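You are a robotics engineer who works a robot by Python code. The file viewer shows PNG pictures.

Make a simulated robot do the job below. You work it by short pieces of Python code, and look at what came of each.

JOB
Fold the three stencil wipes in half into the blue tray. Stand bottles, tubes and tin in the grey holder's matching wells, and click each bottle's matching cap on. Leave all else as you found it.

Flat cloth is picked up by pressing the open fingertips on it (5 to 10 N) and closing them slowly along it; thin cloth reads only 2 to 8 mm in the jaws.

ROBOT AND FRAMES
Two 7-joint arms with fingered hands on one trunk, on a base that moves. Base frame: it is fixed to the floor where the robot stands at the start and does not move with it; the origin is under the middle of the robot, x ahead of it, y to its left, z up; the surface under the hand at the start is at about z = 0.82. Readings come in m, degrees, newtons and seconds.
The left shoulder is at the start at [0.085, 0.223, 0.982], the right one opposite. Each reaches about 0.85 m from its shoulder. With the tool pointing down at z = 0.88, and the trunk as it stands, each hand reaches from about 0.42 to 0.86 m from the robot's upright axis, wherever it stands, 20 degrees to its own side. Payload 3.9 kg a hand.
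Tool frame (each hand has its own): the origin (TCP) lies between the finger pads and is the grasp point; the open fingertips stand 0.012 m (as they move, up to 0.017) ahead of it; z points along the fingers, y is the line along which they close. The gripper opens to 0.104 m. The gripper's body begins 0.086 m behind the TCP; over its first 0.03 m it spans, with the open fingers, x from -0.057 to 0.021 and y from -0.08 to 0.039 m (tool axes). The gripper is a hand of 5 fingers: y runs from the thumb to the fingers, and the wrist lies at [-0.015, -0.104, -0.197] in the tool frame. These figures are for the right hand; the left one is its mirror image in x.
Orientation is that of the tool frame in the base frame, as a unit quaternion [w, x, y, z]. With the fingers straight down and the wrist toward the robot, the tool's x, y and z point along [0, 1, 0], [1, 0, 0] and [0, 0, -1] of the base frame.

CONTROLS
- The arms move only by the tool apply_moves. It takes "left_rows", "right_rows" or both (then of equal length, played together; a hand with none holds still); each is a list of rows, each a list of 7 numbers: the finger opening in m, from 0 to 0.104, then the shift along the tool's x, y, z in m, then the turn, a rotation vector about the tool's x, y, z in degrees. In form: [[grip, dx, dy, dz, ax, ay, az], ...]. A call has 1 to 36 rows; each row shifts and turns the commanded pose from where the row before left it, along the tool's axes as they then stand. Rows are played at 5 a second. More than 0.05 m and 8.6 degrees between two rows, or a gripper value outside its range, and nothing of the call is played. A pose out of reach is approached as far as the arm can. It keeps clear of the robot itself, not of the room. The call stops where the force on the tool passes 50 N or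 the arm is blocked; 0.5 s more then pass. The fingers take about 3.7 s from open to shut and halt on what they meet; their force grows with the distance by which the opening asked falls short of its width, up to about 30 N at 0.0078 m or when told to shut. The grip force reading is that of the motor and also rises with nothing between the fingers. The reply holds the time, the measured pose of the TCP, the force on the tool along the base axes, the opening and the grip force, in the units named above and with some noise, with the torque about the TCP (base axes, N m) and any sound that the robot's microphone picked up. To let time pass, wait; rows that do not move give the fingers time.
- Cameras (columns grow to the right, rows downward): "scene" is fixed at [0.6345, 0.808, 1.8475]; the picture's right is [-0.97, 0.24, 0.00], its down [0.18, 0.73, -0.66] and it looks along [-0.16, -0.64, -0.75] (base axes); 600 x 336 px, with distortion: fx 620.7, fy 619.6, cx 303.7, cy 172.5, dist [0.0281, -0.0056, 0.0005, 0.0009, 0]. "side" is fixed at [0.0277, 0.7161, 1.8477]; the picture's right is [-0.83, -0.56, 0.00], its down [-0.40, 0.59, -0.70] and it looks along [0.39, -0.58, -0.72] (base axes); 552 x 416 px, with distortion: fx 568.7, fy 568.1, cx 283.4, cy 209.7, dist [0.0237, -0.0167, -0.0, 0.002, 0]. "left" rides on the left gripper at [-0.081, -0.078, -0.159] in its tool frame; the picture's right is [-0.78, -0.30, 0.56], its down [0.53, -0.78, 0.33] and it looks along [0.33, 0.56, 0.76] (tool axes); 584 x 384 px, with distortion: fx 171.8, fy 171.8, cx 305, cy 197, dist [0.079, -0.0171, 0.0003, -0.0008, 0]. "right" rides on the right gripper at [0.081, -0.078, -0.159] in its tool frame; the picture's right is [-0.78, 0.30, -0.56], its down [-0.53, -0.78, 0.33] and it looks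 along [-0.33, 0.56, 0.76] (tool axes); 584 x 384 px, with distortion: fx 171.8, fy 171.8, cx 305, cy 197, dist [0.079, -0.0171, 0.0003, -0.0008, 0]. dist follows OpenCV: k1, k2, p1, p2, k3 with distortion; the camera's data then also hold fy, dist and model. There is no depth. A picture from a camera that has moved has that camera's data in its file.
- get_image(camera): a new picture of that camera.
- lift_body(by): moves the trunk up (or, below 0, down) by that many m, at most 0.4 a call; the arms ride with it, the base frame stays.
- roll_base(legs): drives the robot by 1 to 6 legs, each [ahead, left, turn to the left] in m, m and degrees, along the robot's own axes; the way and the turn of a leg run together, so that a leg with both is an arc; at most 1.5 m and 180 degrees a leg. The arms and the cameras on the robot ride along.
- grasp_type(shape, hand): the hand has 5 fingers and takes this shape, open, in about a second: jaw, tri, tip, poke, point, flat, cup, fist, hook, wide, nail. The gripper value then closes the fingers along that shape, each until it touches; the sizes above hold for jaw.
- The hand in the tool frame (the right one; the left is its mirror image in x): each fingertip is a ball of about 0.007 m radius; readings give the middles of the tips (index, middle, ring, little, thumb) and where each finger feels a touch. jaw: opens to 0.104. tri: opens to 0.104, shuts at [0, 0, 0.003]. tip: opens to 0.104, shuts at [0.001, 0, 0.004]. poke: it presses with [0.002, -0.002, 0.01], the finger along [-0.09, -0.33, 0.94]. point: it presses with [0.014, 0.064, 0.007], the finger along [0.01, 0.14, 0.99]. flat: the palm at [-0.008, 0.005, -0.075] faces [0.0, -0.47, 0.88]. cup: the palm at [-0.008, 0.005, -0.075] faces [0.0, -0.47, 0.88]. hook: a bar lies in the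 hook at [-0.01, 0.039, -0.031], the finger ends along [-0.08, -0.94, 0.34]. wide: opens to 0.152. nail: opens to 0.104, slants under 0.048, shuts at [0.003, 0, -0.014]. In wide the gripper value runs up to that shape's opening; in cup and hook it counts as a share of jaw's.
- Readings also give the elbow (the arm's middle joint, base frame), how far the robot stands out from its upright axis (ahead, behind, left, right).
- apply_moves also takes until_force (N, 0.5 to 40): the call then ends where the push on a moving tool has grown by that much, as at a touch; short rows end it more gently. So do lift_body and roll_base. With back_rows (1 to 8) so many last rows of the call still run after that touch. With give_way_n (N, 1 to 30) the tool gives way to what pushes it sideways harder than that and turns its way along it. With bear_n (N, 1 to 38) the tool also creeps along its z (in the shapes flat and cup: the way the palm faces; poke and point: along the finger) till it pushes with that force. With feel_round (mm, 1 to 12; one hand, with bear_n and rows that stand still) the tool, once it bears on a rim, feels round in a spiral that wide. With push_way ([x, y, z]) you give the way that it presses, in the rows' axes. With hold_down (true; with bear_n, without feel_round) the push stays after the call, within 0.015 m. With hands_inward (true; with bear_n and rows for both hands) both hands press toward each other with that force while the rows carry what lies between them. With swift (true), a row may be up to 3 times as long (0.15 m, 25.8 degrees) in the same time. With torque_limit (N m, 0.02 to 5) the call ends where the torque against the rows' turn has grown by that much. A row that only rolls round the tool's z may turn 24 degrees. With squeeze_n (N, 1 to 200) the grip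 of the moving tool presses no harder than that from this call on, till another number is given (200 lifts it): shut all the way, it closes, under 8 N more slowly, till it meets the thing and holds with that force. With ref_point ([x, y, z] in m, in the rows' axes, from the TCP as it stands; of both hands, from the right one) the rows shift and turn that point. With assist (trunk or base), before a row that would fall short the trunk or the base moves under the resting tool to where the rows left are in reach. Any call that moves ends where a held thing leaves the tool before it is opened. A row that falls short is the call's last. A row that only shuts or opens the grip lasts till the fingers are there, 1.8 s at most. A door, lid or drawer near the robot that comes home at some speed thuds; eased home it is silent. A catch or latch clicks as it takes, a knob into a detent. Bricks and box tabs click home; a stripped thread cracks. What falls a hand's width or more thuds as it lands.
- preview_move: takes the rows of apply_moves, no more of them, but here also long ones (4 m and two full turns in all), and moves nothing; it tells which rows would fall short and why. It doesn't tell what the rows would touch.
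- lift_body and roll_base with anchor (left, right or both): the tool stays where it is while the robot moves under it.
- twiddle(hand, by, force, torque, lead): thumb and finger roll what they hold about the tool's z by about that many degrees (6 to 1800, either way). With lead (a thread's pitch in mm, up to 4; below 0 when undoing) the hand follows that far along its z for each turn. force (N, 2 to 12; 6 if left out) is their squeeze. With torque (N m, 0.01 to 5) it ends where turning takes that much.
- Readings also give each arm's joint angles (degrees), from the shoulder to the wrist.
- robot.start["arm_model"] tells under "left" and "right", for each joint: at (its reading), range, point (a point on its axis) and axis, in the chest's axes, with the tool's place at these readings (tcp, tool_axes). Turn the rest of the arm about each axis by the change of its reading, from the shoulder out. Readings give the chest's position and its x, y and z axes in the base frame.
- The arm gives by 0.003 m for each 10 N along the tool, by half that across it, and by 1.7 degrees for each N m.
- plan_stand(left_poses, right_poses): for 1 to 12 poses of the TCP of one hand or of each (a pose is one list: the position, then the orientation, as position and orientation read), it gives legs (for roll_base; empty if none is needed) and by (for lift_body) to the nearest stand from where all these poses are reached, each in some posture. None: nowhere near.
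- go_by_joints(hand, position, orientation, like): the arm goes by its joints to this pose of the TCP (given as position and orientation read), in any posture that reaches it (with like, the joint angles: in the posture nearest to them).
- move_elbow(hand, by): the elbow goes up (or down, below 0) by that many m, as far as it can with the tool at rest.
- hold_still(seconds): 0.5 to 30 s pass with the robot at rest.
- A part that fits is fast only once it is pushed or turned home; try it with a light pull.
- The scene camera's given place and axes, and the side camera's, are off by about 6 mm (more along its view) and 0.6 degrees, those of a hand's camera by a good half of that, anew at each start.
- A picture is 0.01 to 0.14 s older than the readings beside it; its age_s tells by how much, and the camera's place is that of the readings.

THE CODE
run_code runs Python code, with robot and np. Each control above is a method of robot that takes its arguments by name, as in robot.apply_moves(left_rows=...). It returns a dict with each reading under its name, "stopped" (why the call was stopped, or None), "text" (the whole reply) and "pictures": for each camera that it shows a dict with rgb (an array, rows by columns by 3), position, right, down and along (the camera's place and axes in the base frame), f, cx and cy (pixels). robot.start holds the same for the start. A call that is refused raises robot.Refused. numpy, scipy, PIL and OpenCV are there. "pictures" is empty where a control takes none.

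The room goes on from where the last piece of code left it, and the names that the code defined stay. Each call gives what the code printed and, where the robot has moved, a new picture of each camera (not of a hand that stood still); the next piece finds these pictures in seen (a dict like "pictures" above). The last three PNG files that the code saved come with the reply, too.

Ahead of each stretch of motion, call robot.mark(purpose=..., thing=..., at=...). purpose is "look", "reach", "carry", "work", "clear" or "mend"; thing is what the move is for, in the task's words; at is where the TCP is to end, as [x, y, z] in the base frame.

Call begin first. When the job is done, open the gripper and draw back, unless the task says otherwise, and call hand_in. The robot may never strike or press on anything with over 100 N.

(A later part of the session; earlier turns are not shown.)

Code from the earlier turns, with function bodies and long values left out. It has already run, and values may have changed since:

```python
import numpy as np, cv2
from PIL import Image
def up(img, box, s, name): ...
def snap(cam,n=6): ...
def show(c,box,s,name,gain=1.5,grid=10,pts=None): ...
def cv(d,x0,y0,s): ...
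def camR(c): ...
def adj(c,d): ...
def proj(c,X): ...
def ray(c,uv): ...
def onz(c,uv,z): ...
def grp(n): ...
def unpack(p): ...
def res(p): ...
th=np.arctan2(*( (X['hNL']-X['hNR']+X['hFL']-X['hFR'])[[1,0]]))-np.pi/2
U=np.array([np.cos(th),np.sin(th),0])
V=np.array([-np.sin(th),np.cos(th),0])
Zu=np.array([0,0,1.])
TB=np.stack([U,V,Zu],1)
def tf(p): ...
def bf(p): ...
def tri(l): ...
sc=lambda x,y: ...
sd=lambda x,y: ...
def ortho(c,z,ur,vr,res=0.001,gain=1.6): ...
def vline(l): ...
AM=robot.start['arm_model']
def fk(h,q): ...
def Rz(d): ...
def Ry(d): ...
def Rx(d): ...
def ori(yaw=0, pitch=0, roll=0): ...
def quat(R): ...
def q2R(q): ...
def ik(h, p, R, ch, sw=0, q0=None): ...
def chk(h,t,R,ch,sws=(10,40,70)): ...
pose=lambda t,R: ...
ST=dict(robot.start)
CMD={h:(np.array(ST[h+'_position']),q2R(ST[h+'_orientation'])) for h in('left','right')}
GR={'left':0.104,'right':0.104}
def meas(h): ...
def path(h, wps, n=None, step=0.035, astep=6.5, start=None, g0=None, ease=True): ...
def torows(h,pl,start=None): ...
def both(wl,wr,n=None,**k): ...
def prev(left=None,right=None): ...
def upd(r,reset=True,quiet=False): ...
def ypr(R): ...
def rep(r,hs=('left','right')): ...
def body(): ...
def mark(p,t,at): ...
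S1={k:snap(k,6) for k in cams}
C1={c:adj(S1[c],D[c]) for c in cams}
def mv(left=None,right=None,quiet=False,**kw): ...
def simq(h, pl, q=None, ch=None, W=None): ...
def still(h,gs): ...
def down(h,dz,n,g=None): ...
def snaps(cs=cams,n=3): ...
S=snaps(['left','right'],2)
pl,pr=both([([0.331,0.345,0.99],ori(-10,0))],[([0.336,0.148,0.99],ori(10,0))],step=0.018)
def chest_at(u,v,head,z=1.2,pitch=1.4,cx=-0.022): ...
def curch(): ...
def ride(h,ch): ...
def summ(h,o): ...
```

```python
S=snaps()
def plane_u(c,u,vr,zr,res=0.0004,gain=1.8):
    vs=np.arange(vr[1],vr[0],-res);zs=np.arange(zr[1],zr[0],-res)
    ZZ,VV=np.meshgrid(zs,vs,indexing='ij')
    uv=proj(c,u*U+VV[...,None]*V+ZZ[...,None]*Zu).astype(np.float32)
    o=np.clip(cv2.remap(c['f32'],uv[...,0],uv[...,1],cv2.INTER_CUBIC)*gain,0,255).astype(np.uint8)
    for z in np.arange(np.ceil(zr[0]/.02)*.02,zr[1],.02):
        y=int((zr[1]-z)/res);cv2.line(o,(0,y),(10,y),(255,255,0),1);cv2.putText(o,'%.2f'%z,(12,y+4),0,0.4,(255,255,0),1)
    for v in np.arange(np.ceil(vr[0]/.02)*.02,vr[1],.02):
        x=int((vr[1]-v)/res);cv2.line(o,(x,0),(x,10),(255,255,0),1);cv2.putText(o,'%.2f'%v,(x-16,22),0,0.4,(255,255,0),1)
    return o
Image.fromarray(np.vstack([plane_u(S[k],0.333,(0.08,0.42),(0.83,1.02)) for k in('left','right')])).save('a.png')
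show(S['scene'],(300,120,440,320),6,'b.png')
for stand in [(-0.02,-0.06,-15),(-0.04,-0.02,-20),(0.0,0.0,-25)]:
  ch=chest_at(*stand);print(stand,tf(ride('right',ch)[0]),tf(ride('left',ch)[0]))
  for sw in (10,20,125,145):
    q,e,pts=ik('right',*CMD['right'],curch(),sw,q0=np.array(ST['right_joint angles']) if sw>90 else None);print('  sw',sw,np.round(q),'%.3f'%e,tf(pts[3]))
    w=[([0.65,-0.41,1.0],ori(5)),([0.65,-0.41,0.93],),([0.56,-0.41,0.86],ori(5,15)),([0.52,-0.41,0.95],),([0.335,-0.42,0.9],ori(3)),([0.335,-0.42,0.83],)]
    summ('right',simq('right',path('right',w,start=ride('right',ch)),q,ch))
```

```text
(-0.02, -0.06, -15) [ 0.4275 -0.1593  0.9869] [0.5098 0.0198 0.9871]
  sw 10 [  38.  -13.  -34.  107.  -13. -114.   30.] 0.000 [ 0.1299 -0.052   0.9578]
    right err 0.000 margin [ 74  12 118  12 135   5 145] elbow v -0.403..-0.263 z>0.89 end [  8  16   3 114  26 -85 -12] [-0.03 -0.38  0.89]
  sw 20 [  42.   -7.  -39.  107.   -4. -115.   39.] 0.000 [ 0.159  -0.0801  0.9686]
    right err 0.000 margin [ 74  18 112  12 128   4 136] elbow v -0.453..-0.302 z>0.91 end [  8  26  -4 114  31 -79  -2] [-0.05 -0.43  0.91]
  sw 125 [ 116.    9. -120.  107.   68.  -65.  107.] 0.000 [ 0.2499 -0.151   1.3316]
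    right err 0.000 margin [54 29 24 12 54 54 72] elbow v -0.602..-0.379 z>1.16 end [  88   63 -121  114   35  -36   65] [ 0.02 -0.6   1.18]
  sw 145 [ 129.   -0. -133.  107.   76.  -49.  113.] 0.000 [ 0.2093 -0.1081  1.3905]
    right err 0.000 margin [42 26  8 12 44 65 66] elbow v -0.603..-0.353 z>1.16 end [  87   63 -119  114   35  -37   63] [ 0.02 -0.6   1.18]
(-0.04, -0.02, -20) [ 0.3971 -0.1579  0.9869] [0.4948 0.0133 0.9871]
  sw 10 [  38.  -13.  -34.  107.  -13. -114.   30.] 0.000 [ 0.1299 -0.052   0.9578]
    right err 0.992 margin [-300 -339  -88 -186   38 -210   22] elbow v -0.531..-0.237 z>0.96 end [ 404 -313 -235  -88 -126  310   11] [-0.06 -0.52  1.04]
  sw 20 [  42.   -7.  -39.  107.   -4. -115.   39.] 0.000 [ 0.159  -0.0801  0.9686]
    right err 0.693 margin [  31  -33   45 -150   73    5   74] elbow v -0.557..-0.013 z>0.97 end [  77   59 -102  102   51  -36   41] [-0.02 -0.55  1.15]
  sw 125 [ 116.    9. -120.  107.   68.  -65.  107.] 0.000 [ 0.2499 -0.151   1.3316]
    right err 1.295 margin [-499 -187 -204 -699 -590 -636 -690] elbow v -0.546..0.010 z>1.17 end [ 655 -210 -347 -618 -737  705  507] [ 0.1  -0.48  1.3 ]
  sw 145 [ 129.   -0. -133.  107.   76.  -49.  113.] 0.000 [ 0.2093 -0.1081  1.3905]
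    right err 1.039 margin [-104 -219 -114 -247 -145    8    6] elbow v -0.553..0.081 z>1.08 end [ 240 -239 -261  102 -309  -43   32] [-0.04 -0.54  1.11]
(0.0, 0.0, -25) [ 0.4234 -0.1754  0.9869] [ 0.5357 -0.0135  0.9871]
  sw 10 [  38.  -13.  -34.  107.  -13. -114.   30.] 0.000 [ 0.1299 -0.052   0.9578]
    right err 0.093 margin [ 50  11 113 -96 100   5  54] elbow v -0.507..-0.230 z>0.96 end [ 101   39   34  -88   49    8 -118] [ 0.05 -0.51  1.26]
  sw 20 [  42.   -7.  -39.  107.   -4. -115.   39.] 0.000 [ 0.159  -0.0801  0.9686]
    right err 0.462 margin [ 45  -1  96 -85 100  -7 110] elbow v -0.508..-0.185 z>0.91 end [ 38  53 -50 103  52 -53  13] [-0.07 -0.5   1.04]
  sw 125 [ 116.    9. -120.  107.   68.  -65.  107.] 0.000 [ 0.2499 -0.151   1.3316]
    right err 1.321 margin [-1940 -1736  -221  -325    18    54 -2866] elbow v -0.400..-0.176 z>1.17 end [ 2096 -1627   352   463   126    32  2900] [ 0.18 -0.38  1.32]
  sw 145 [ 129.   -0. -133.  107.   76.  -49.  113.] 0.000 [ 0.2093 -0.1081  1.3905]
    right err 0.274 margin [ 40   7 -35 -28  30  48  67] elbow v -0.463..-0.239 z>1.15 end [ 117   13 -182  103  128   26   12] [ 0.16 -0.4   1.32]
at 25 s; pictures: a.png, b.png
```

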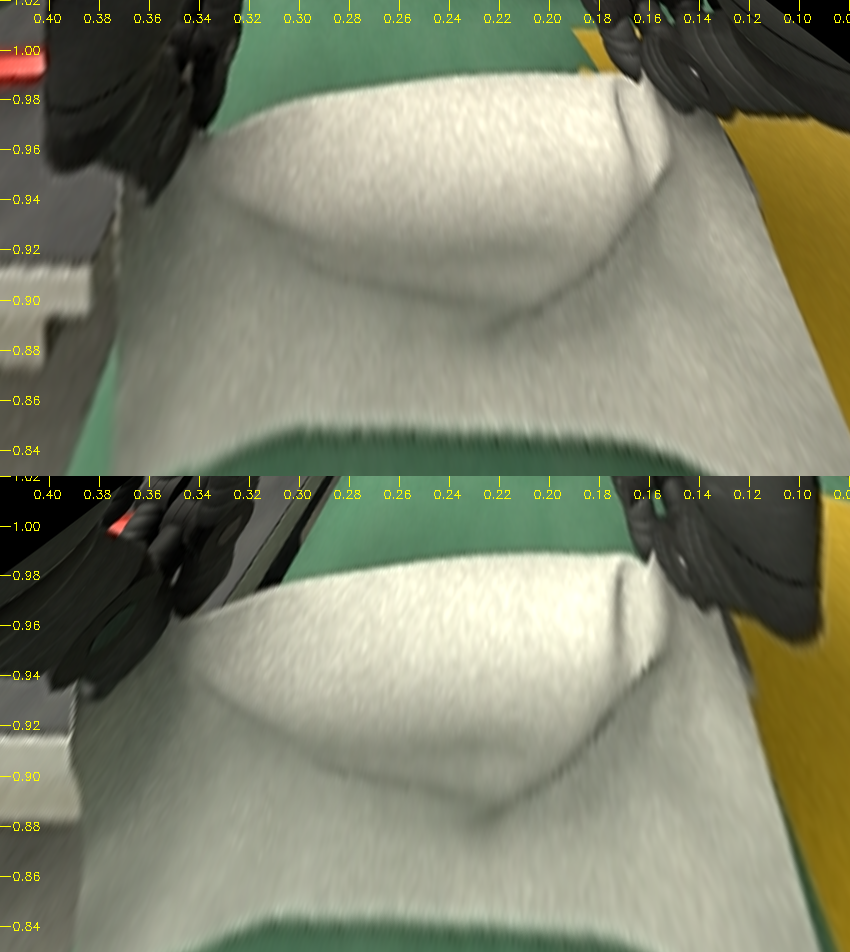

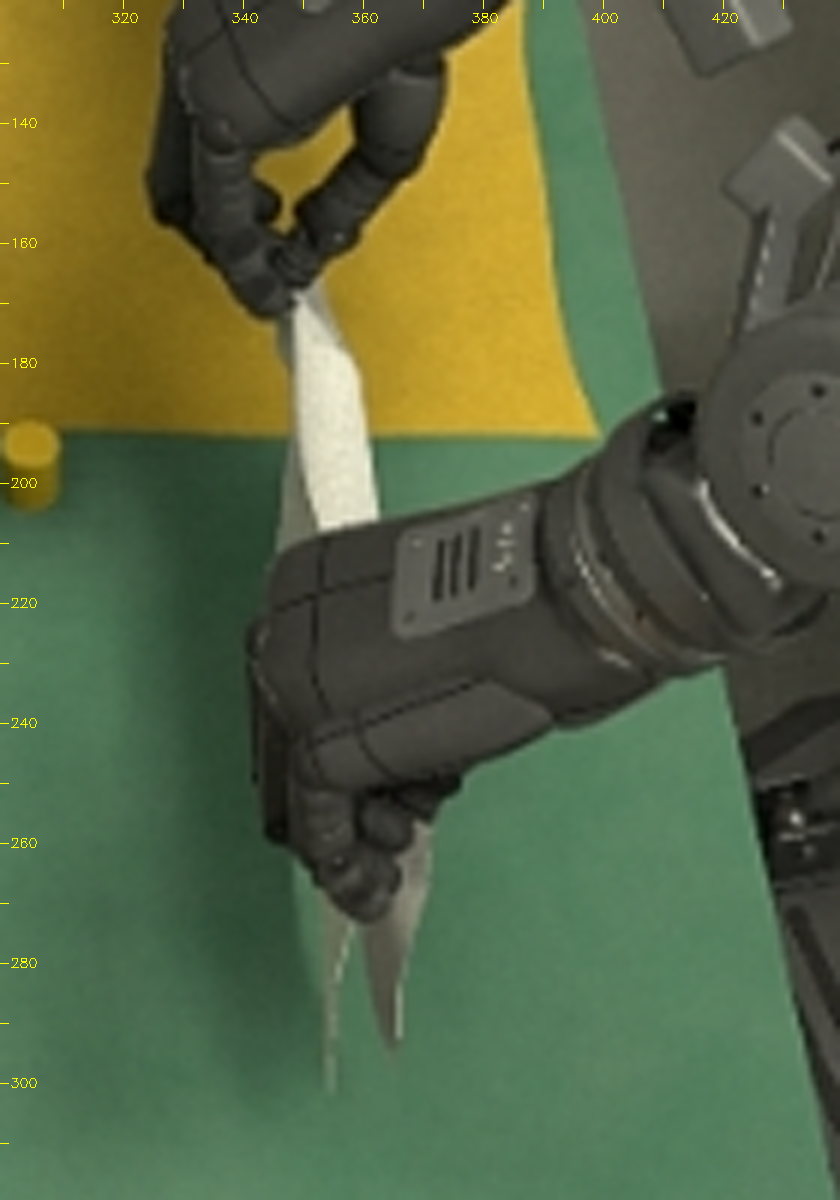

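```python
print('right corner',tf(tri([(S['left'],(509,147)),(S['right'],(268,270))])))
print('left corner',tf(tri([(S['left'],(337,256)),(S['right'],(113,149)),(S['scene'],(365,296))])))
mark('carry','white stencil wipe',[0.66,-0.41,0.866])
r=upd(robot.move_elbow(hand='right',by=-0.295))
```

```text
right corner [0.304  0.1173 0.8782]
left corner [0.3194 0.3639 0.8714]
t 26.9 stopped: None
  l [0.3304 0.3446 0.986 ] ypr [-10.1  -0.1  -0.2] w 0.0 gf 29.8 F [ 0.2 -0.5  0.2] elb [-0.007  0.561  1.221] q [  98   59 -102  112   68  -53   41]
  r [0.3357 0.1475 0.9869] ypr [10.1 -0.2 -0. ] w 0.0007 gf 30.2 F [ 0.  -0.1 -0.4] elb [ 0.14  -0.066  0.959] q [  39  -11  -36  107  -10 -114   33]
at 27 s; pictures: scene, side
```

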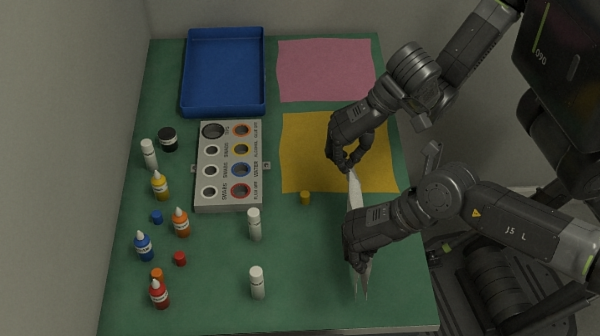

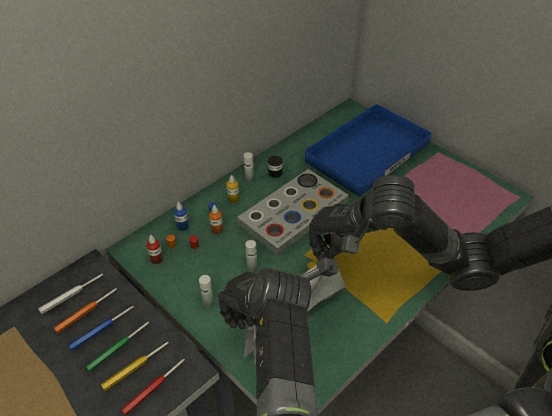

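```python
def leg_to(u,v,head):
    x,y,hd=ST['robot x, y, heading'];pc,Rc=curch();hd=np.degrees(np.arctan2(Rc[1,0],Rc[0,0]))
    d=Rz(-hd)@(bf([u,v,0])-np.array([x,y,0]));t=np.radians(head+np.degrees(th)-hd)
    Vm=np.eye(2) if abs(t)<1e-4 else np.array([[np.sin(t)/t,-(1-np.cos(t))/t],[(1-np.cos(t))/t,np.sin(t)/t]])
    a=np.linalg.solve(Vm,d[:2]);return [float(a[0]),float(a[1]),float(np.degrees(t))]
for stand in [(-0.01,-0.07,-13),(0.0,-0.08,-10),(0.0,-0.06,-8),(0.01,-0.08,-5)]:
    ch=chest_at(*stand);print(stand,leg_to(*stand),tf(ride('right',ch)[0]),tf(ride('left',ch)[0]))
    for h,v0,yw,vp,vy in(('right',-0.409,10,-0.425,-0.142),('left',-0.212,-10,-0.235,0.054)):
        w=[([0.535,v0,1.0],ori(yw)),([0.535,v0,0.95],),([0.66,v0,0.866],),([0.64,v0,0.92],),([0.45,v0,0.92],),([0.335,vp,0.87],),([0.335,vp,0.83],),([0.335,vp,1.0],),([0.535,v0,1.0],),([0.66,v0,0.866],),([0.55,v0,0.93],),([0.335,vy,0.88],),([0.335,vy,0.83],),([0.335,vy,1.0],),([0.535,v0,1.0],)]
        o=simq(h,path(h,w,start=ride(h,ch)),None,ch);summ(h,o)
        e=np.array([x[1] for x in o]);print('       min z over table',e[e[:,0]>0.12,2].min())
```

```text
(-0.01, -0.07, -13) [0.10303683543188895, -0.10813195587841044, -24.159499123167144] [ 0.4406 -0.1549  0.9839] [0.5164 0.027  0.9834]
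    right err 0.005 margin [  24   16   99 -118   46    3   -4] elbow v -0.581..-0.289 z>0.96 end [ 112   30   48  -67  118   33 -176] [ 0.16 -0.52  1.31]
       min z over table 0.958308354279541
    left err 0.000 margin [67 21 27 -9 99 18 55] elbow v 0.040..0.386 z>1.13 end [ 97  12 -98  83  60 -75  81] [0.38 0.12 1.23]
       min z over table 1.1328783272258627
(0.0, -0.08, -10) [0.10995257926254708, -0.1207588698681511, -21.159499123167144] [ 0.4544 -0.1412  0.9839] [0.5206 0.0445 0.9834]
    right err 0.000 margin [ 66  15 104  11 120 -11 143] elbow v -0.470..-0.275 z>0.88 end [ 48  12  -3  89  24 -99 -12] [ 0.21 -0.41  1.  ]
       min z over table 0.9152308622299976
    left err 0.000 margin [67 19 27 -9 99 17 55] elbow v 0.038..0.387 z>1.13 end [ 97  10 -98  84  60 -75  81] [0.38 0.12 1.23]
       min z over table 1.1294602297441096
(0.0, -0.06, -8) [0.10827171082184227, -0.10244782648924536, -19.159499123167144] [ 0.4563 -0.1053  0.9839] [0.5159 0.0826 0.9834]
    right err 0.000 margin [ 64  16 109   8 117 -12 143] elbow v -0.460..-0.263 z>0.88 end [  48   15    0   89   26 -100  -13] [ 0.21 -0.4   1.  ]
       min z over table 0.9123623486333756
    left err 0.000 margin [67  8 27 -6 99 19 56] elbow v 0.011..0.383 z>1.13 end [ 97   4 -98  78  61 -74  79] [0.37 0.12 1.23]
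       min z over table 1.1296582357064637
(0.01, -0.08, -5) [0.11435139611972914, -0.12568177466676642, -16.159499123167144] [ 0.468  -0.1014  0.9839] [0.5178 0.0894 0.9834]
    right err 0.000 margin [ 59  16 106   6 117 -14 143] elbow v -0.473..-0.272 z>0.88 end [  44   16    3   96   25 -103  -11] [ 0.23 -0.41  0.98]
       min z over table 0.8948714185327312
    left err 0.000 margin [67 11 27 -7 99 18 56] elbow v 0.026..0.387 z>1.13 end [ 97   4 -98  82  61 -74  79] [0.37 0.12 1.23]
       min z over table 1.1299118296636352
at 27 s; pictures: none, as the robot has not moved
```

```python
S=snaps(['scene','side','left'],4)
show(S1['side'],(300,160,552,416),4,'a.png',gain=3.5)
show(S1['scene'],(380,120,600,336),5,'b.png',gain=3.5)
Image.fromarray(np.hstack([ortho(C1['right'],0.25,(-0.3,0.7),(-0.6,0.6),0.0016,gain=4),ortho(C1['left'],0.25,(-0.3,0.7),(-0.6,0.6),0.0016,gain=4)])).save('c.png')
```

```text
at 27 s; pictures: a.png, b.png, c.png
```

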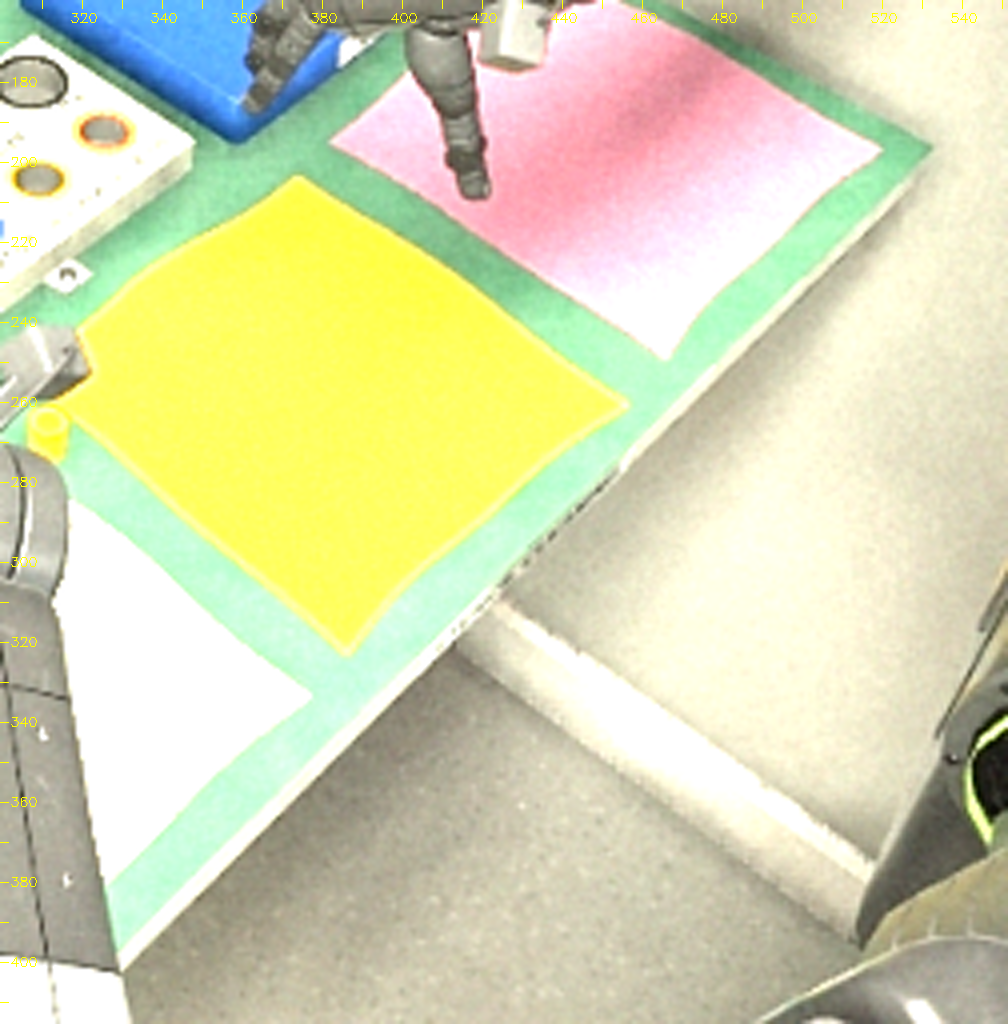

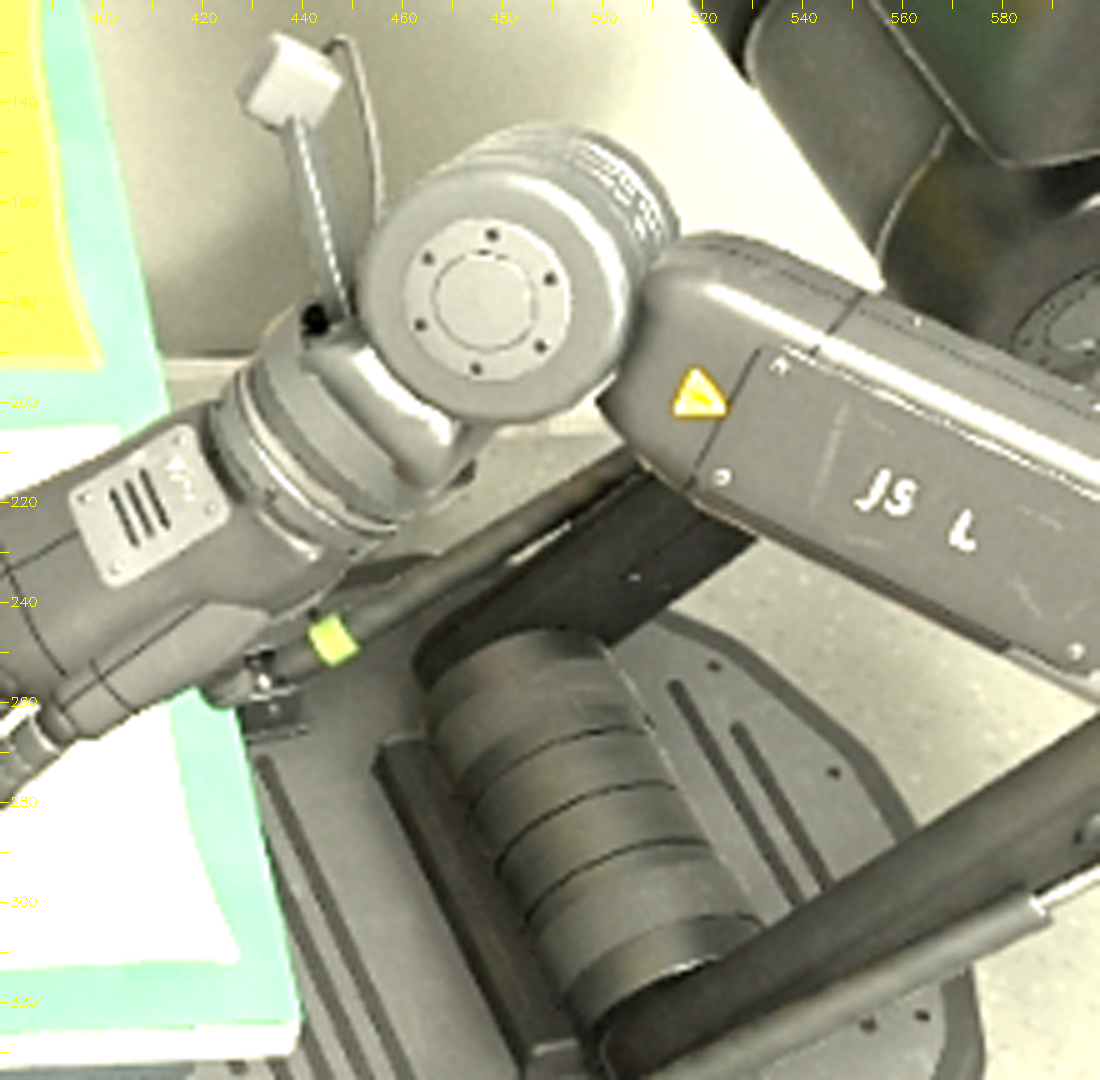

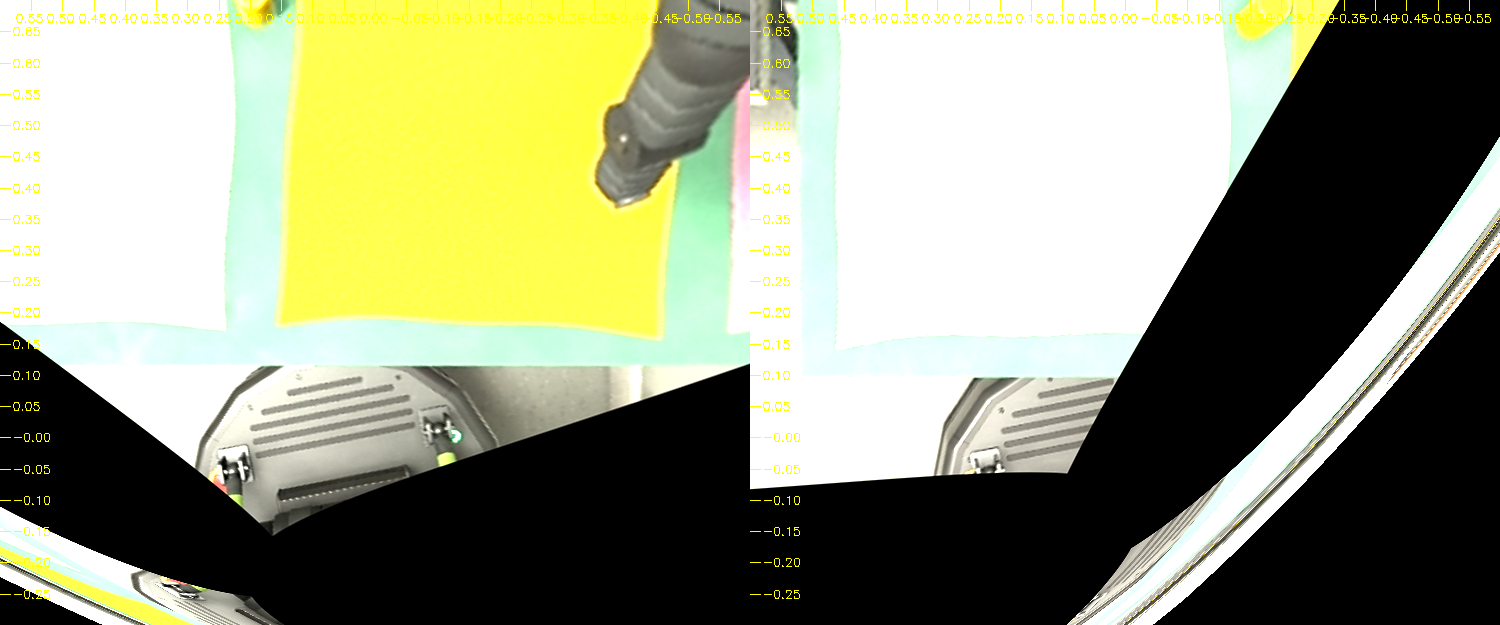

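```python
r=upd(robot.roll_base(legs=[leg_to(0.0,-0.08,-10)]));body()
def pair(u,v,z,d=0.197,yaw=0,pitch=0,g=None,hy=10,dzl=0,du=0):
    o=Rz(yaw)@np.array([du/2,d/2,0]);c=np.array([u,v,z])
    return (c+o+[0,0,dzl],ori(yaw-hy,pitch),g),(c-o,ori(yaw+hy,pitch),g)
def pp(ws,**k): return both([w[0] for w in ws],[w[1] for w in ws],**k)
def check(pl,pr,pv=True):
    for h,p in(('left',pl),('right',pr)):
        if p: summ(h,simq(h,p))
    if pl and pr:
        cl=np.array([P_+R_@np.array([-.088,-.086,-.168]) for P_,R_,g in pl]);cr=np.array([P_+R_@np.array([.088,-.086,-.168]) for P_,R_,g in pr])
        d=np.array([np.linalg.norm(a[0]-b[0]) for a,b in zip(pl,pr)])
        print('    cams %.3f  sep %.3f..%.3f  rows %d'%(np.linalg.norm(cl-cr,axis=1).min(),d.min(),d.max(),len(pl)))
    if pv: prev(pl,pr)
pl,pr=pp([pair(0.525,-0.17,1.005,yaw=-10,du=-0.005),pair(0.555,-0.3105,1.0,du=-0.005)],step=0.025)
check(pl,pr)
```

```text
t 29.5 stopped: None
  l [0.5223 0.0521 0.9864] ypr [-31.1  -0.1   0. ] w 0.0 gf 29.6 F [-0.3 -0.5 -0.1] elb [0.284 0.375 1.221] q [  98   59 -102  112   68  -53   41]
  r [ 0.4571 -0.134   0.9875] ypr [-10.8  -0.    0.2] w 0.0007 gf 30.4 F [-0.5 -0.1 -0.4] elb [ 0.198 -0.264  0.959] q [  39  -11  -36  107   -9 -114   33]
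base [ 0.0028 -0.0764] head -9.737337636186753 chest [-0.02   -0.0709  1.2021] pitch 1.3007259197704684 [-0.317, 0.075] [0.54, 0.36, 0.57, 0.28]
    left err 0.000 margin [71 31 45 33 97 42 94] elbow v 0.114..0.367 z>1.22 end [ 97   8 -99  79  61 -73  78] [0.38 0.11 1.23]
    right err 0.000 margin [106  14 113  37 136   2 140] elbow v -0.420..-0.271 z>0.96 end [ 51  15  -7  83  28 -95 -10] [ 0.22 -0.42  1.01]
    cams 0.049  sep 0.193..0.197  rows 14
PREVIEW every row is in reach
left fingertips at the last pose, as now bent (base frame): [[0.501, -0.324, 0.996], [0.501, -0.305, 0.997], [0.51, -0.291, 1.0], [0.517, -0.277, 1.012], [0.493, -0.315, 0.997]]
right fingertips at the last pose, as now bent (base frame): [[0.477, -0.503, 0.995], [0.472, -0.522, 0.998], [0.469, -0.538, 1.0], [0.47, -0.553, 1.012], [0.468, -0.509, 1.001]]
at 30 s; pictures: scene, right, left, side
```

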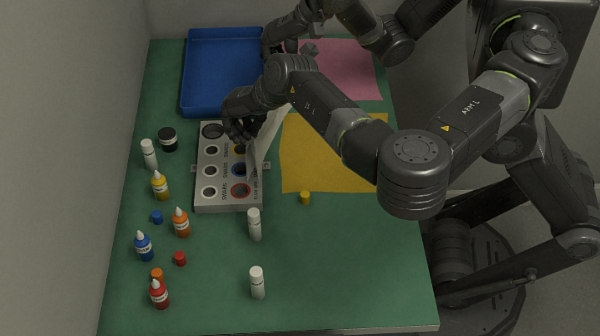

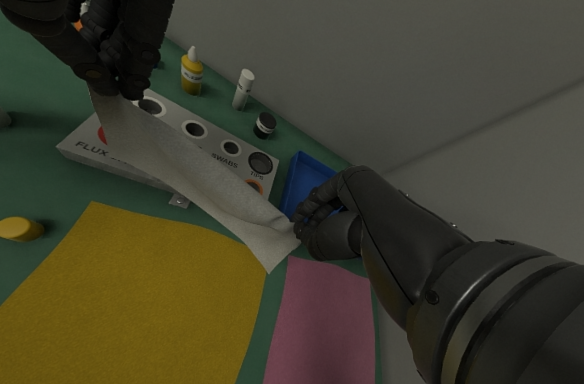

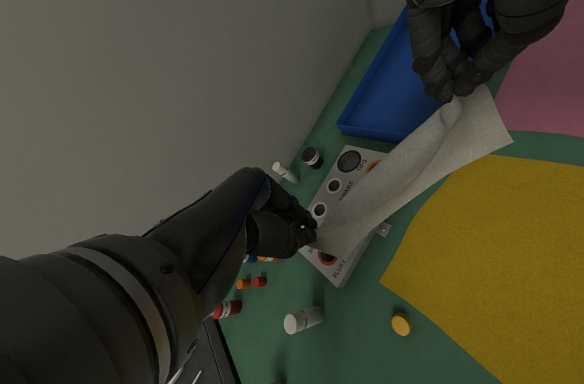

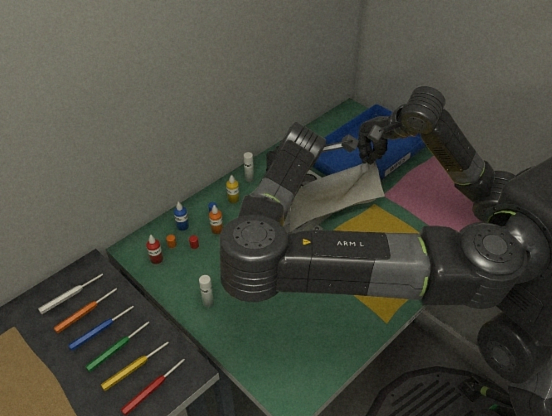

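```python
def centre():
    (pl_,Rl),(pr_,Rr)=CMD['left'],CMD['right'];d=tf(pl_-pr_)
    return (pl_+pr_)/2,ori(np.degrees(np.arctan2(-d[0],d[1])))
def ppath(wps,n=None,step=0.025,astep=5,ease=True):
    # rigid two-hand path; wps: (centre xyz, yaw, pitch)
    c0=centre();cp=path('left',[(w[0],ori(*w[1:])) for w in wps],n,step=step,astep=astep,start=c0,ease=ease);out=[]
    for h in('left','right'):
        p,R=CMD[h];o=c0[1].T@(p-c0[0]);Q=c0[1].T@R
        out.append([(P_+R_@o,R_@Q,GR[h]) for P_,R_,g in cp])
    return out
print(tf(centre()[0]),ypr(centre()[1]))
pl,pr=ppath([([0.525,-0.17,1.005],-10),([0.555,-0.3105,1.0],0)])
check(pl,pr,False)
k=8
r=mv(pl[:k],pr[:k])
```

```text
[ 0.4897 -0.041   0.9869] [-19.3  -0.    0. ]
    left err 0.000 margin [71 32 45 33 97 44 96] elbow v 0.116..0.366 z>1.22 end [ 97   9 -99  79  61 -71  76] [0.38 0.12 1.23]
    right err 0.000 margin [106  14 113  37 137   2 141] elbow v -0.419..-0.271 z>0.96 end [ 51  14  -6  84  27 -95  -9] [ 0.22 -0.42  1.01]
    cams 0.055  sep 0.197..0.197  rows 13
t 33.6 stopped: stopped in row 8 (right hand): the arm was blocked; the commanded pose is now the measured one
  l [ 0.5467 -0.1088  1.0033] ypr [-19.   -0.2  -0. ] w 0.0 gf 29.9 F [-0.1  0.1 -0.1] elb [0.369 0.229 1.232] q [ 98  29 -98  98  61 -67  68]
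  r [ 0.5211 -0.295   1.0053] ypr [ 2.  -0.3  1. ] w 0.0007 gf 30.1 F [-0.3 -0.1 -0.3] elb [ 0.212 -0.432  1.011] q [ 51  18 -28 100  29 -99  23]
   > left joints allow a turn about the tool's z of: [130.0, -130.0]
   > right joints allow a turn about the tool's z of: [40.0, -130.0]
   > the right forearm leant on something, up to 51 N
   > hardest press of base, trunk or arm so far: 50 N
   > stops so far: 1
   > stopped in row 8 (right hand): the arm was blocked; the commanded pose is now the measured one
at 34 s; hardest press of base, trunk or arm so far: 50 N; pictures: scene, right, left, side
```

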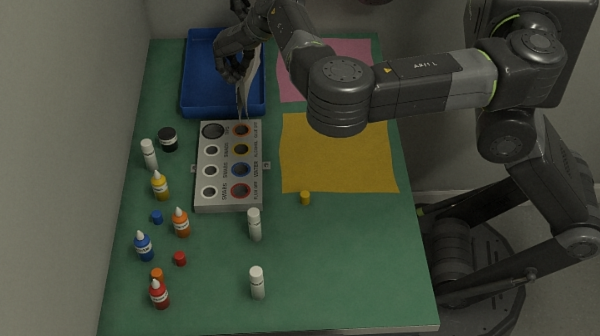

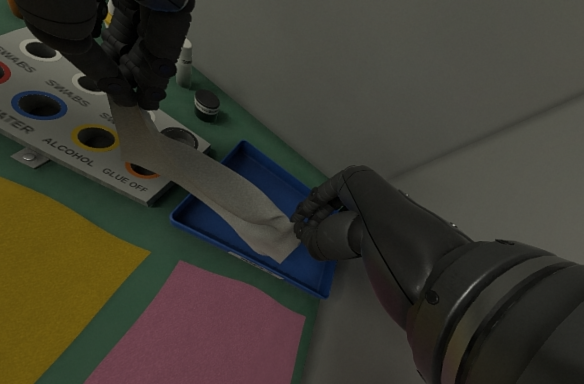

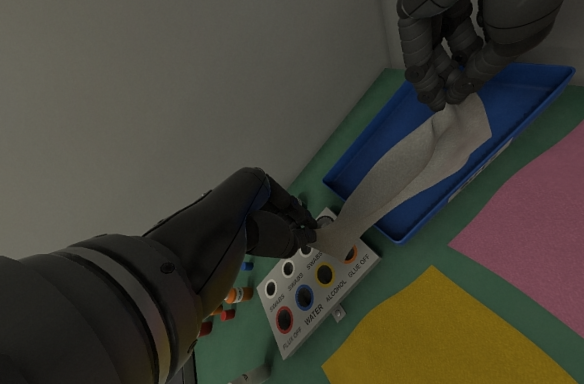

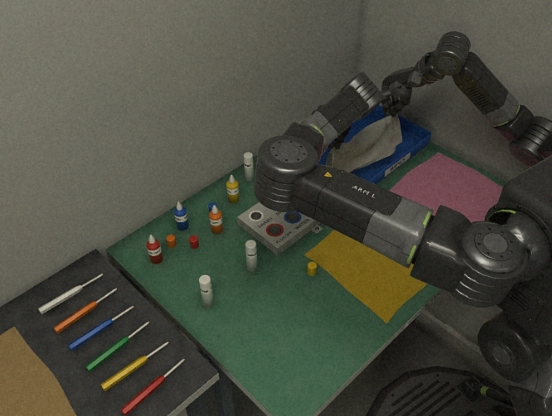

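```python
print(r['text'])
def swiv(h):
    pc,Rc=curch();P_,R_,pts,_=fk(h,ST[h+'_joint angles']);pts=pts@Rc.T+pc
    a=pts[5]-pts[1];a/=np.linalg.norm(a);e=pts[3]-pts[1];e-=a*(e@a);d=np.array([0,0,-1.]);d=d-a*(d@a);d/=np.linalg.norm(d);o=np.cross(d,a)*(-1 if h=='left' else 1)
    return np.degrees(np.arctan2(e@o,e@d))
print('swivel now',swiv('right'))
for sw in(-20,-10,0,10,20,30,40,50):
    q,e,pts=ik('right',*CMD['right'],curch(),sw);print(sw,np.round(q),np.round(e,4),tf(pts[3]),np.round(curch()[1].T@(pts[3]-curch()[0]),3))
```

```text
time_s: 33.6
left_position: [0.5149, -0.2135, 1.0033]
left_orientation: [-0.001, 0.867, 0.498, -0.001]
left_wrist_force: [-0.1, 0.1, -0.1]
left_moment: [0.0, -0.01, -0.01]
left_gripper_width: 0.0
left_gripper_force: 29.9
left_shape: jaw
left_fingertips: [[-0.007, 0.0037, 0.0044], [0.0106, -0.0025, 0.0032], [0.0274, -0.0003, 0.0004], [0.0436, 0.0006, -0.0117], [-0.0012, -0.0071, 0.0033]]
left_joint angles: [97.7, 28.8, -98.4, 97.9, 60.9, -67.1, 67.9]
left_elbow: [0.407, 0.152, 1.232]
right_position: [0.4534, -0.3911, 1.0053]
right_orientation: [-0.008, 0.762, 0.648, 0.005]
right_wrist_force: [-0.3, 0.0, -0.3]
right_moment: [0.01, -0.05, 0.0]
right_gripper_width: 0.0007
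right_gripper_force: 30.1
right_shape: jaw
right_fingertips: [[0.0081, 0.0095, 0.0045], [-0.0115, 0.0045, 0.002], [-0.0273, 0.0019, -0.0004], [-0.042, 0.0037, -0.0116], [0.0023, 0.0016, -0.0008]]
right_joint angles: [50.7, 17.9, -28.4, 100.1, 29.2, -98.8, 23.3]
right_elbow: [0.124, -0.465, 1.011]
left joints allow a turn about the tool's z of: [130.0, -130.0]
right joints allow a turn about the tool's z of: [40.0, -130.0]
the right forearm leant on something, up to 51 N
trunk travel left (down, up): [-0.317, 0.075]
robot x, y, heading: [-0.0122, -0.0757, -20.9]
stands out: [0.6, 0.36, 0.43, 0.39]
chest position: [-0.0329, -0.0676, 1.2022]
chest axes: [[0.9341, -0.3561, -0.0238], [0.3562, 0.9344, -0.0008], [0.0225, -0.0077, 0.9997]]
hardest press of base, trunk or arm so far: 50 N
stops so far: 1
stopped in row 8 (right hand): the arm was blocked; the commanded pose is now the measured one
swivel now 32.48980761473164
-20 [  44.  -20.    8.  100.  -13. -105.  -18.] 0.0 [ 0.2217 -0.2315  0.9889] [ 0.269 -0.116 -0.207]
-10 [  44.  -12.    1.  100.   -5. -106.  -10.] 0.0 [ 0.2202 -0.2697  0.9787] [ 0.274 -0.154 -0.217]
0 [  44.   -5.   -5.  100.    4. -106.   -2.] 0.0 [ 0.2186 -0.3091  0.9752] [ 0.279 -0.193 -0.221]
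10 [  45.    2.  -12.  100.   12. -105.    6.] 0.0 [ 0.217  -0.3485  0.9787] [ 0.284 -0.232 -0.217]
20 [  47.    9.  -19.  100.   20. -103.   14.] 0.0 [ 0.2154 -0.3867  0.9889] [ 0.289 -0.27  -0.207]
30 [ 50.  16. -27. 100.  27. -99.  21.] 0.0 [ 0.2139 -0.4226  1.0057] [ 0.293 -0.306 -0.19 ]
40 [ 54.  22. -35. 100.  34. -95.  28.] 0.0 [ 0.2126 -0.455   1.0284] [ 0.296 -0.338 -0.167]
50 [ 59.  28. -44. 100.  41. -91.  35.] 0.0 [ 0.2113 -0.4829  1.0564] [ 0.299 -0.366 -0.139]
at 34 s; hardest press of base, trunk or arm so far: 50 N; pictures: none, as the robot has not moved
```

```python
mark('mend','right elbow clear of the wall',tf(CMD['right'][0]))
r=upd(robot.move_elbow(hand='right',by=-0.04));print(swiv('right'))
```

```text
t 34.8 stopped: None
  l [ 0.5465 -0.1086  1.0034] ypr [-19.   -0.2  -0. ] w 0.0 gf 30.3 F [-0.   0.1 -0.1] elb [0.369 0.229 1.233] q [ 98  29 -98  98  61 -67  68]
  r [ 0.521  -0.2943  1.0051] ypr [ 2.  -0.3  1.2] w 0.0007 gf 29.8 F [-0.4 -0.1 -0.4] elb [ 0.218 -0.32   0.975] q [  44   -3   -7  100    6 -106    0]
   > hardest press of base, trunk or arm so far: 50 N
   > stops so far: 1
2.5641212757060337
at 35 s; hardest press of base, trunk or arm so far: 50 N; pictures: scene, side
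```

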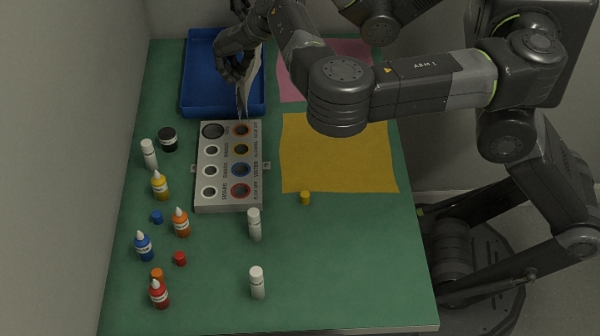

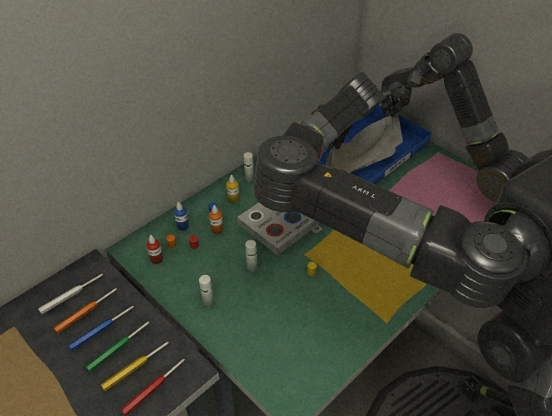

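```python
mark('carry','white stencil wipe',[0.66,-0.41,0.866])
print(tf(centre()[0]),ypr(centre()[1]))
pl,pr=ppath([([0.545,-0.225,1.0],-5,10)],n=2)
check(pl,pr,False)
r=mv(pl,pr);print(swiv('right'))
```

```text
[ 0.5338 -0.2015  1.0043] [-7.8 -0.   0. ]
    left err 0.000 margin [ 73  48  46  44 111  46  92] elbow v 0.210..0.221 z>1.22 end [  96   25 -101  100   46  -69   80] [0.38 0.21 1.22]
    right err 0.000 margin [105  22 141  41 155  15 167] elbow v -0.334..-0.327 z>0.96 end [ 39   0  -5 103   9 -94  -5] [ 0.2  -0.33  0.96]
    cams 0.049  sep 0.187..0.187  rows 2
t 35.9 stopped: None
  l [ 0.5527 -0.1324  0.9999] ypr [-16.1   9.5   2. ] w 0.0 gf 29.6 F [ 0.1  0.1 -0.3] elb [0.375 0.209 1.226] q [  96   25 -101  101   46  -70   80]
  r [ 0.5369 -0.3193  1.0011] ypr [ 4.9  9.5 -0.9] w 0.0007 gf 30.2 F [-0.5  0.4 -0.5] elb [ 0.193 -0.364  0.96 ] q [ 40   6 -10 103  14 -94   1]
   > left joints allow a turn about the tool's z of: [160.0, -140.0]
   > right joints allow a turn about the tool's z of: [90.0, -180.0]
   > hardest press of base, trunk or arm so far: 50 N
   > stops so far: 1
10.460114488361352
at 36 s; hardest press of base, trunk or arm so far: 50 N; pictures: scene, right, left, side
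```

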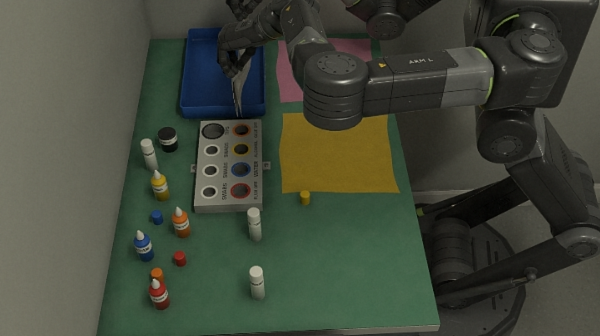

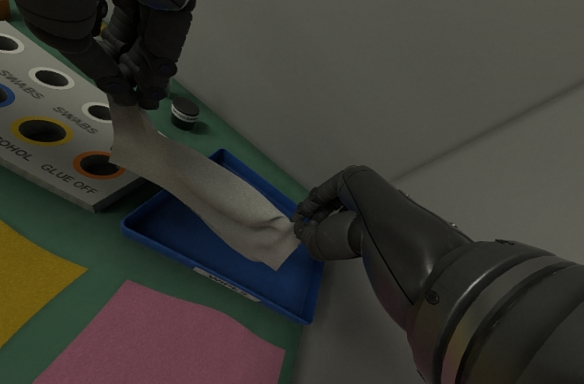

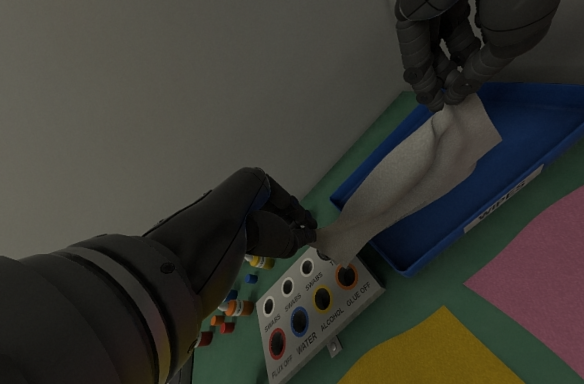

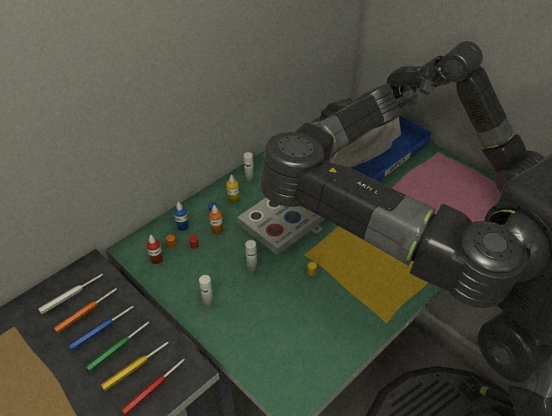

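```python
a,b=pair(0.555,-0.25,0.997,d=0.196,yaw=-2,pitch=14,du=-0.005)
pl,pr=both([a],[b],n=2)
check(pl,pr,False)
r=mv(pl,pr);print(swiv('right'))
```

```text
left err 0.000 margin [ 75  45  46  44 122  43  83] elbow v 0.190..0.200 z>1.22 end [  95   22 -101  100   39  -72   89] [0.38 0.19 1.22]
    right err 0.000 margin [105  30 139  43 144  26 167] elbow v -0.380..-0.372 z>0.96 end [ 39   8  -6 100  20 -86  -5] [ 0.19 -0.38  0.96]
    cams 0.058  sep 0.192..0.196  rows 2
t 37.5 stopped: None
  l [ 0.5557 -0.153   0.9976] ypr [-12.2  13.9   0.2] w 0.0 gf 29.2 F [-0.3 -0.1  0. ] elb [0.379 0.19  1.217] q [  95   22 -101  100   40  -73   88]
  r [ 0.554  -0.3493  0.9981] ypr [ 8.1 14.1 -0.1] w 0.0004 gf 30.1 F [ 0.   0.3 -0.2] elb [ 0.181 -0.404  0.963] q [ 40  13 -10 100  24 -84  -1]
   > left joints allow a turn about the tool's z of: [50.0, -130.0]
   > right joints allow a turn about the tool's z of: [110.0, -170.0]
   > hardest press of base, trunk or arm so far: 50 N
   > stops so far: 1
16.04568723580532
at 37 s; hardest press of base, trunk or arm so far: 50 N; pictures: scene, right, left, side
```

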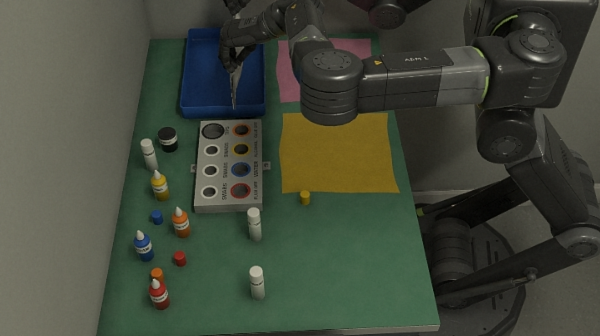

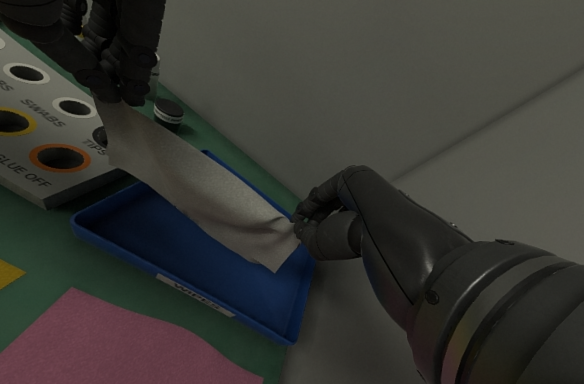

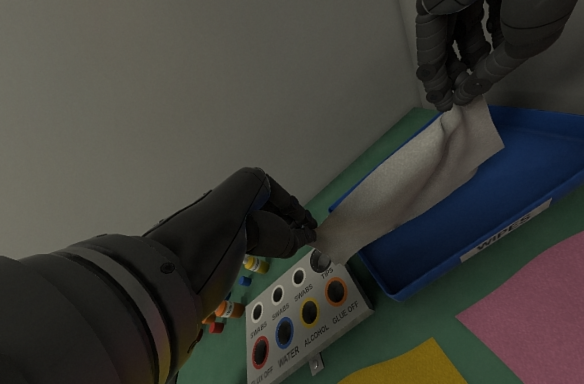

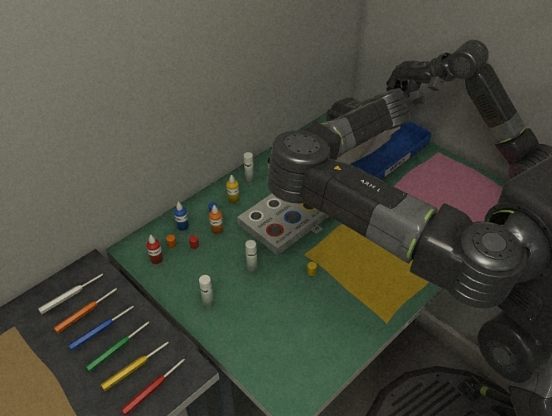

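```python
r=upd(robot.move_elbow(hand='right',by=-0.03));print(swiv('right'))
stand=(0.042,-0.048,-19)
ch=chest_at(*stand);a,b=tf(ride('left',ch)[0]),tf(ride('right',ch)[0]);print(a,b,(a+b)/2,leg_to(*stand))
pc,Rc=curch();print('elbow',tf(ch[0]+ch[1]@Rc.T@(np.array(ST['right_elbow'])-pc)))
```

```text
t 39.1 stopped: None
  l [ 0.5556 -0.1533  0.9975] ypr [-12.2  13.9   0.2] w 0.0 gf 30.4 F [-0.  -0.3 -0.2] elb [0.379 0.19  1.217] q [  95   22 -101  100   40  -73   88]
  r [ 0.5539 -0.3495  0.9973] ypr [ 8.1 14.1 -0.1] w 0.0004 gf 29.4 F [-0.4  0.3 -0.2] elb [ 0.185 -0.378  0.957] q [ 39   8  -5 100  20 -86  -6]
   > right hand out of reach, approached as far as the arm can: row 1
   > hardest press of base, trunk or arm so far: 50 N
   > stops so far: 1
9.123700008767793
[ 0.5753 -0.2133  0.9955] [ 0.5415 -0.4066  0.9954] [ 0.5584 -0.3099  0.9954] [0.031066980537344135, 0.037181264126632495, -9.420190942166201]
elbow [ 0.1733 -0.3744  0.9553]
at 39 s; hardest press of base, trunk or arm so far: 50 N; pictures: scene, side
```

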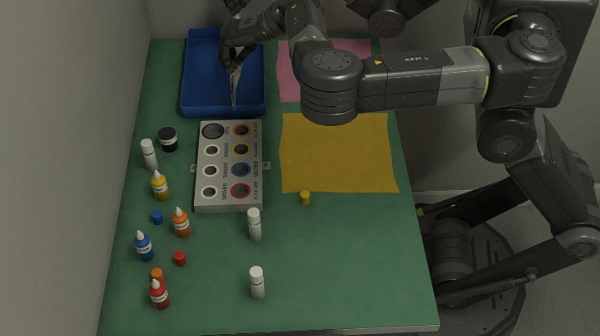

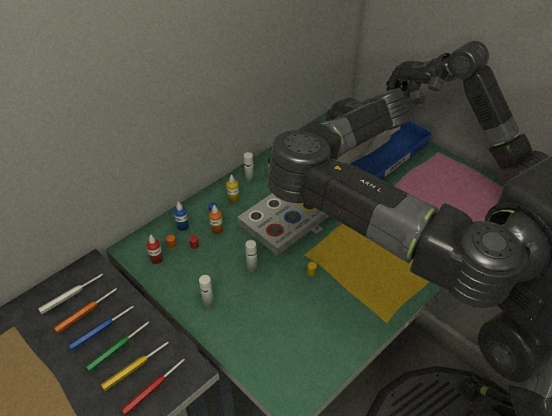

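```python
stand=(0.040,-0.044,-19)
r=upd(robot.roll_base(legs=[leg_to(*stand)]));body()
S=snaps()
show(S['scene'],(170,0,290,125),8,'a.png',gain=2.2)
show(S['left'],(290,50,584,300),4,'b.png',gain=3)
show(S['right'],(60,60,360,360),4,'c.png',gain=3)
```

```text
t 41.0 stopped: None
  l [ 0.5722 -0.2116  0.9974] ypr [-21.7  14.    0.1] w 0.0 gf 30.0 F [-0.4 -0.6 -0.2] elb [0.455 0.156 1.216] q [  95   22 -101  100   39  -73   89]
  r [ 0.5384 -0.405   0.9971] ypr [-1.4 14.1 -0.1] w 0.0004 gf 29.7 F [-0.2  0.2 -0.2] elb [ 0.17  -0.372  0.957] q [ 39   8  -5 100  20 -86  -6]
   > hardest press of base, trunk or arm so far: 50 N
   > stops so far: 1
base [ 0.0386 -0.0409] head -19.037337636186756 chest [ 0.0186 -0.0386  1.2017] pitch 1.363768321901824 [-0.316, 0.075] [0.63, 0.36, 0.39, 0.32]
at 41 s; hardest press of base, trunk or arm so far: 50 N; pictures: scene, right, left, side, a.png, b.png, c.png
```

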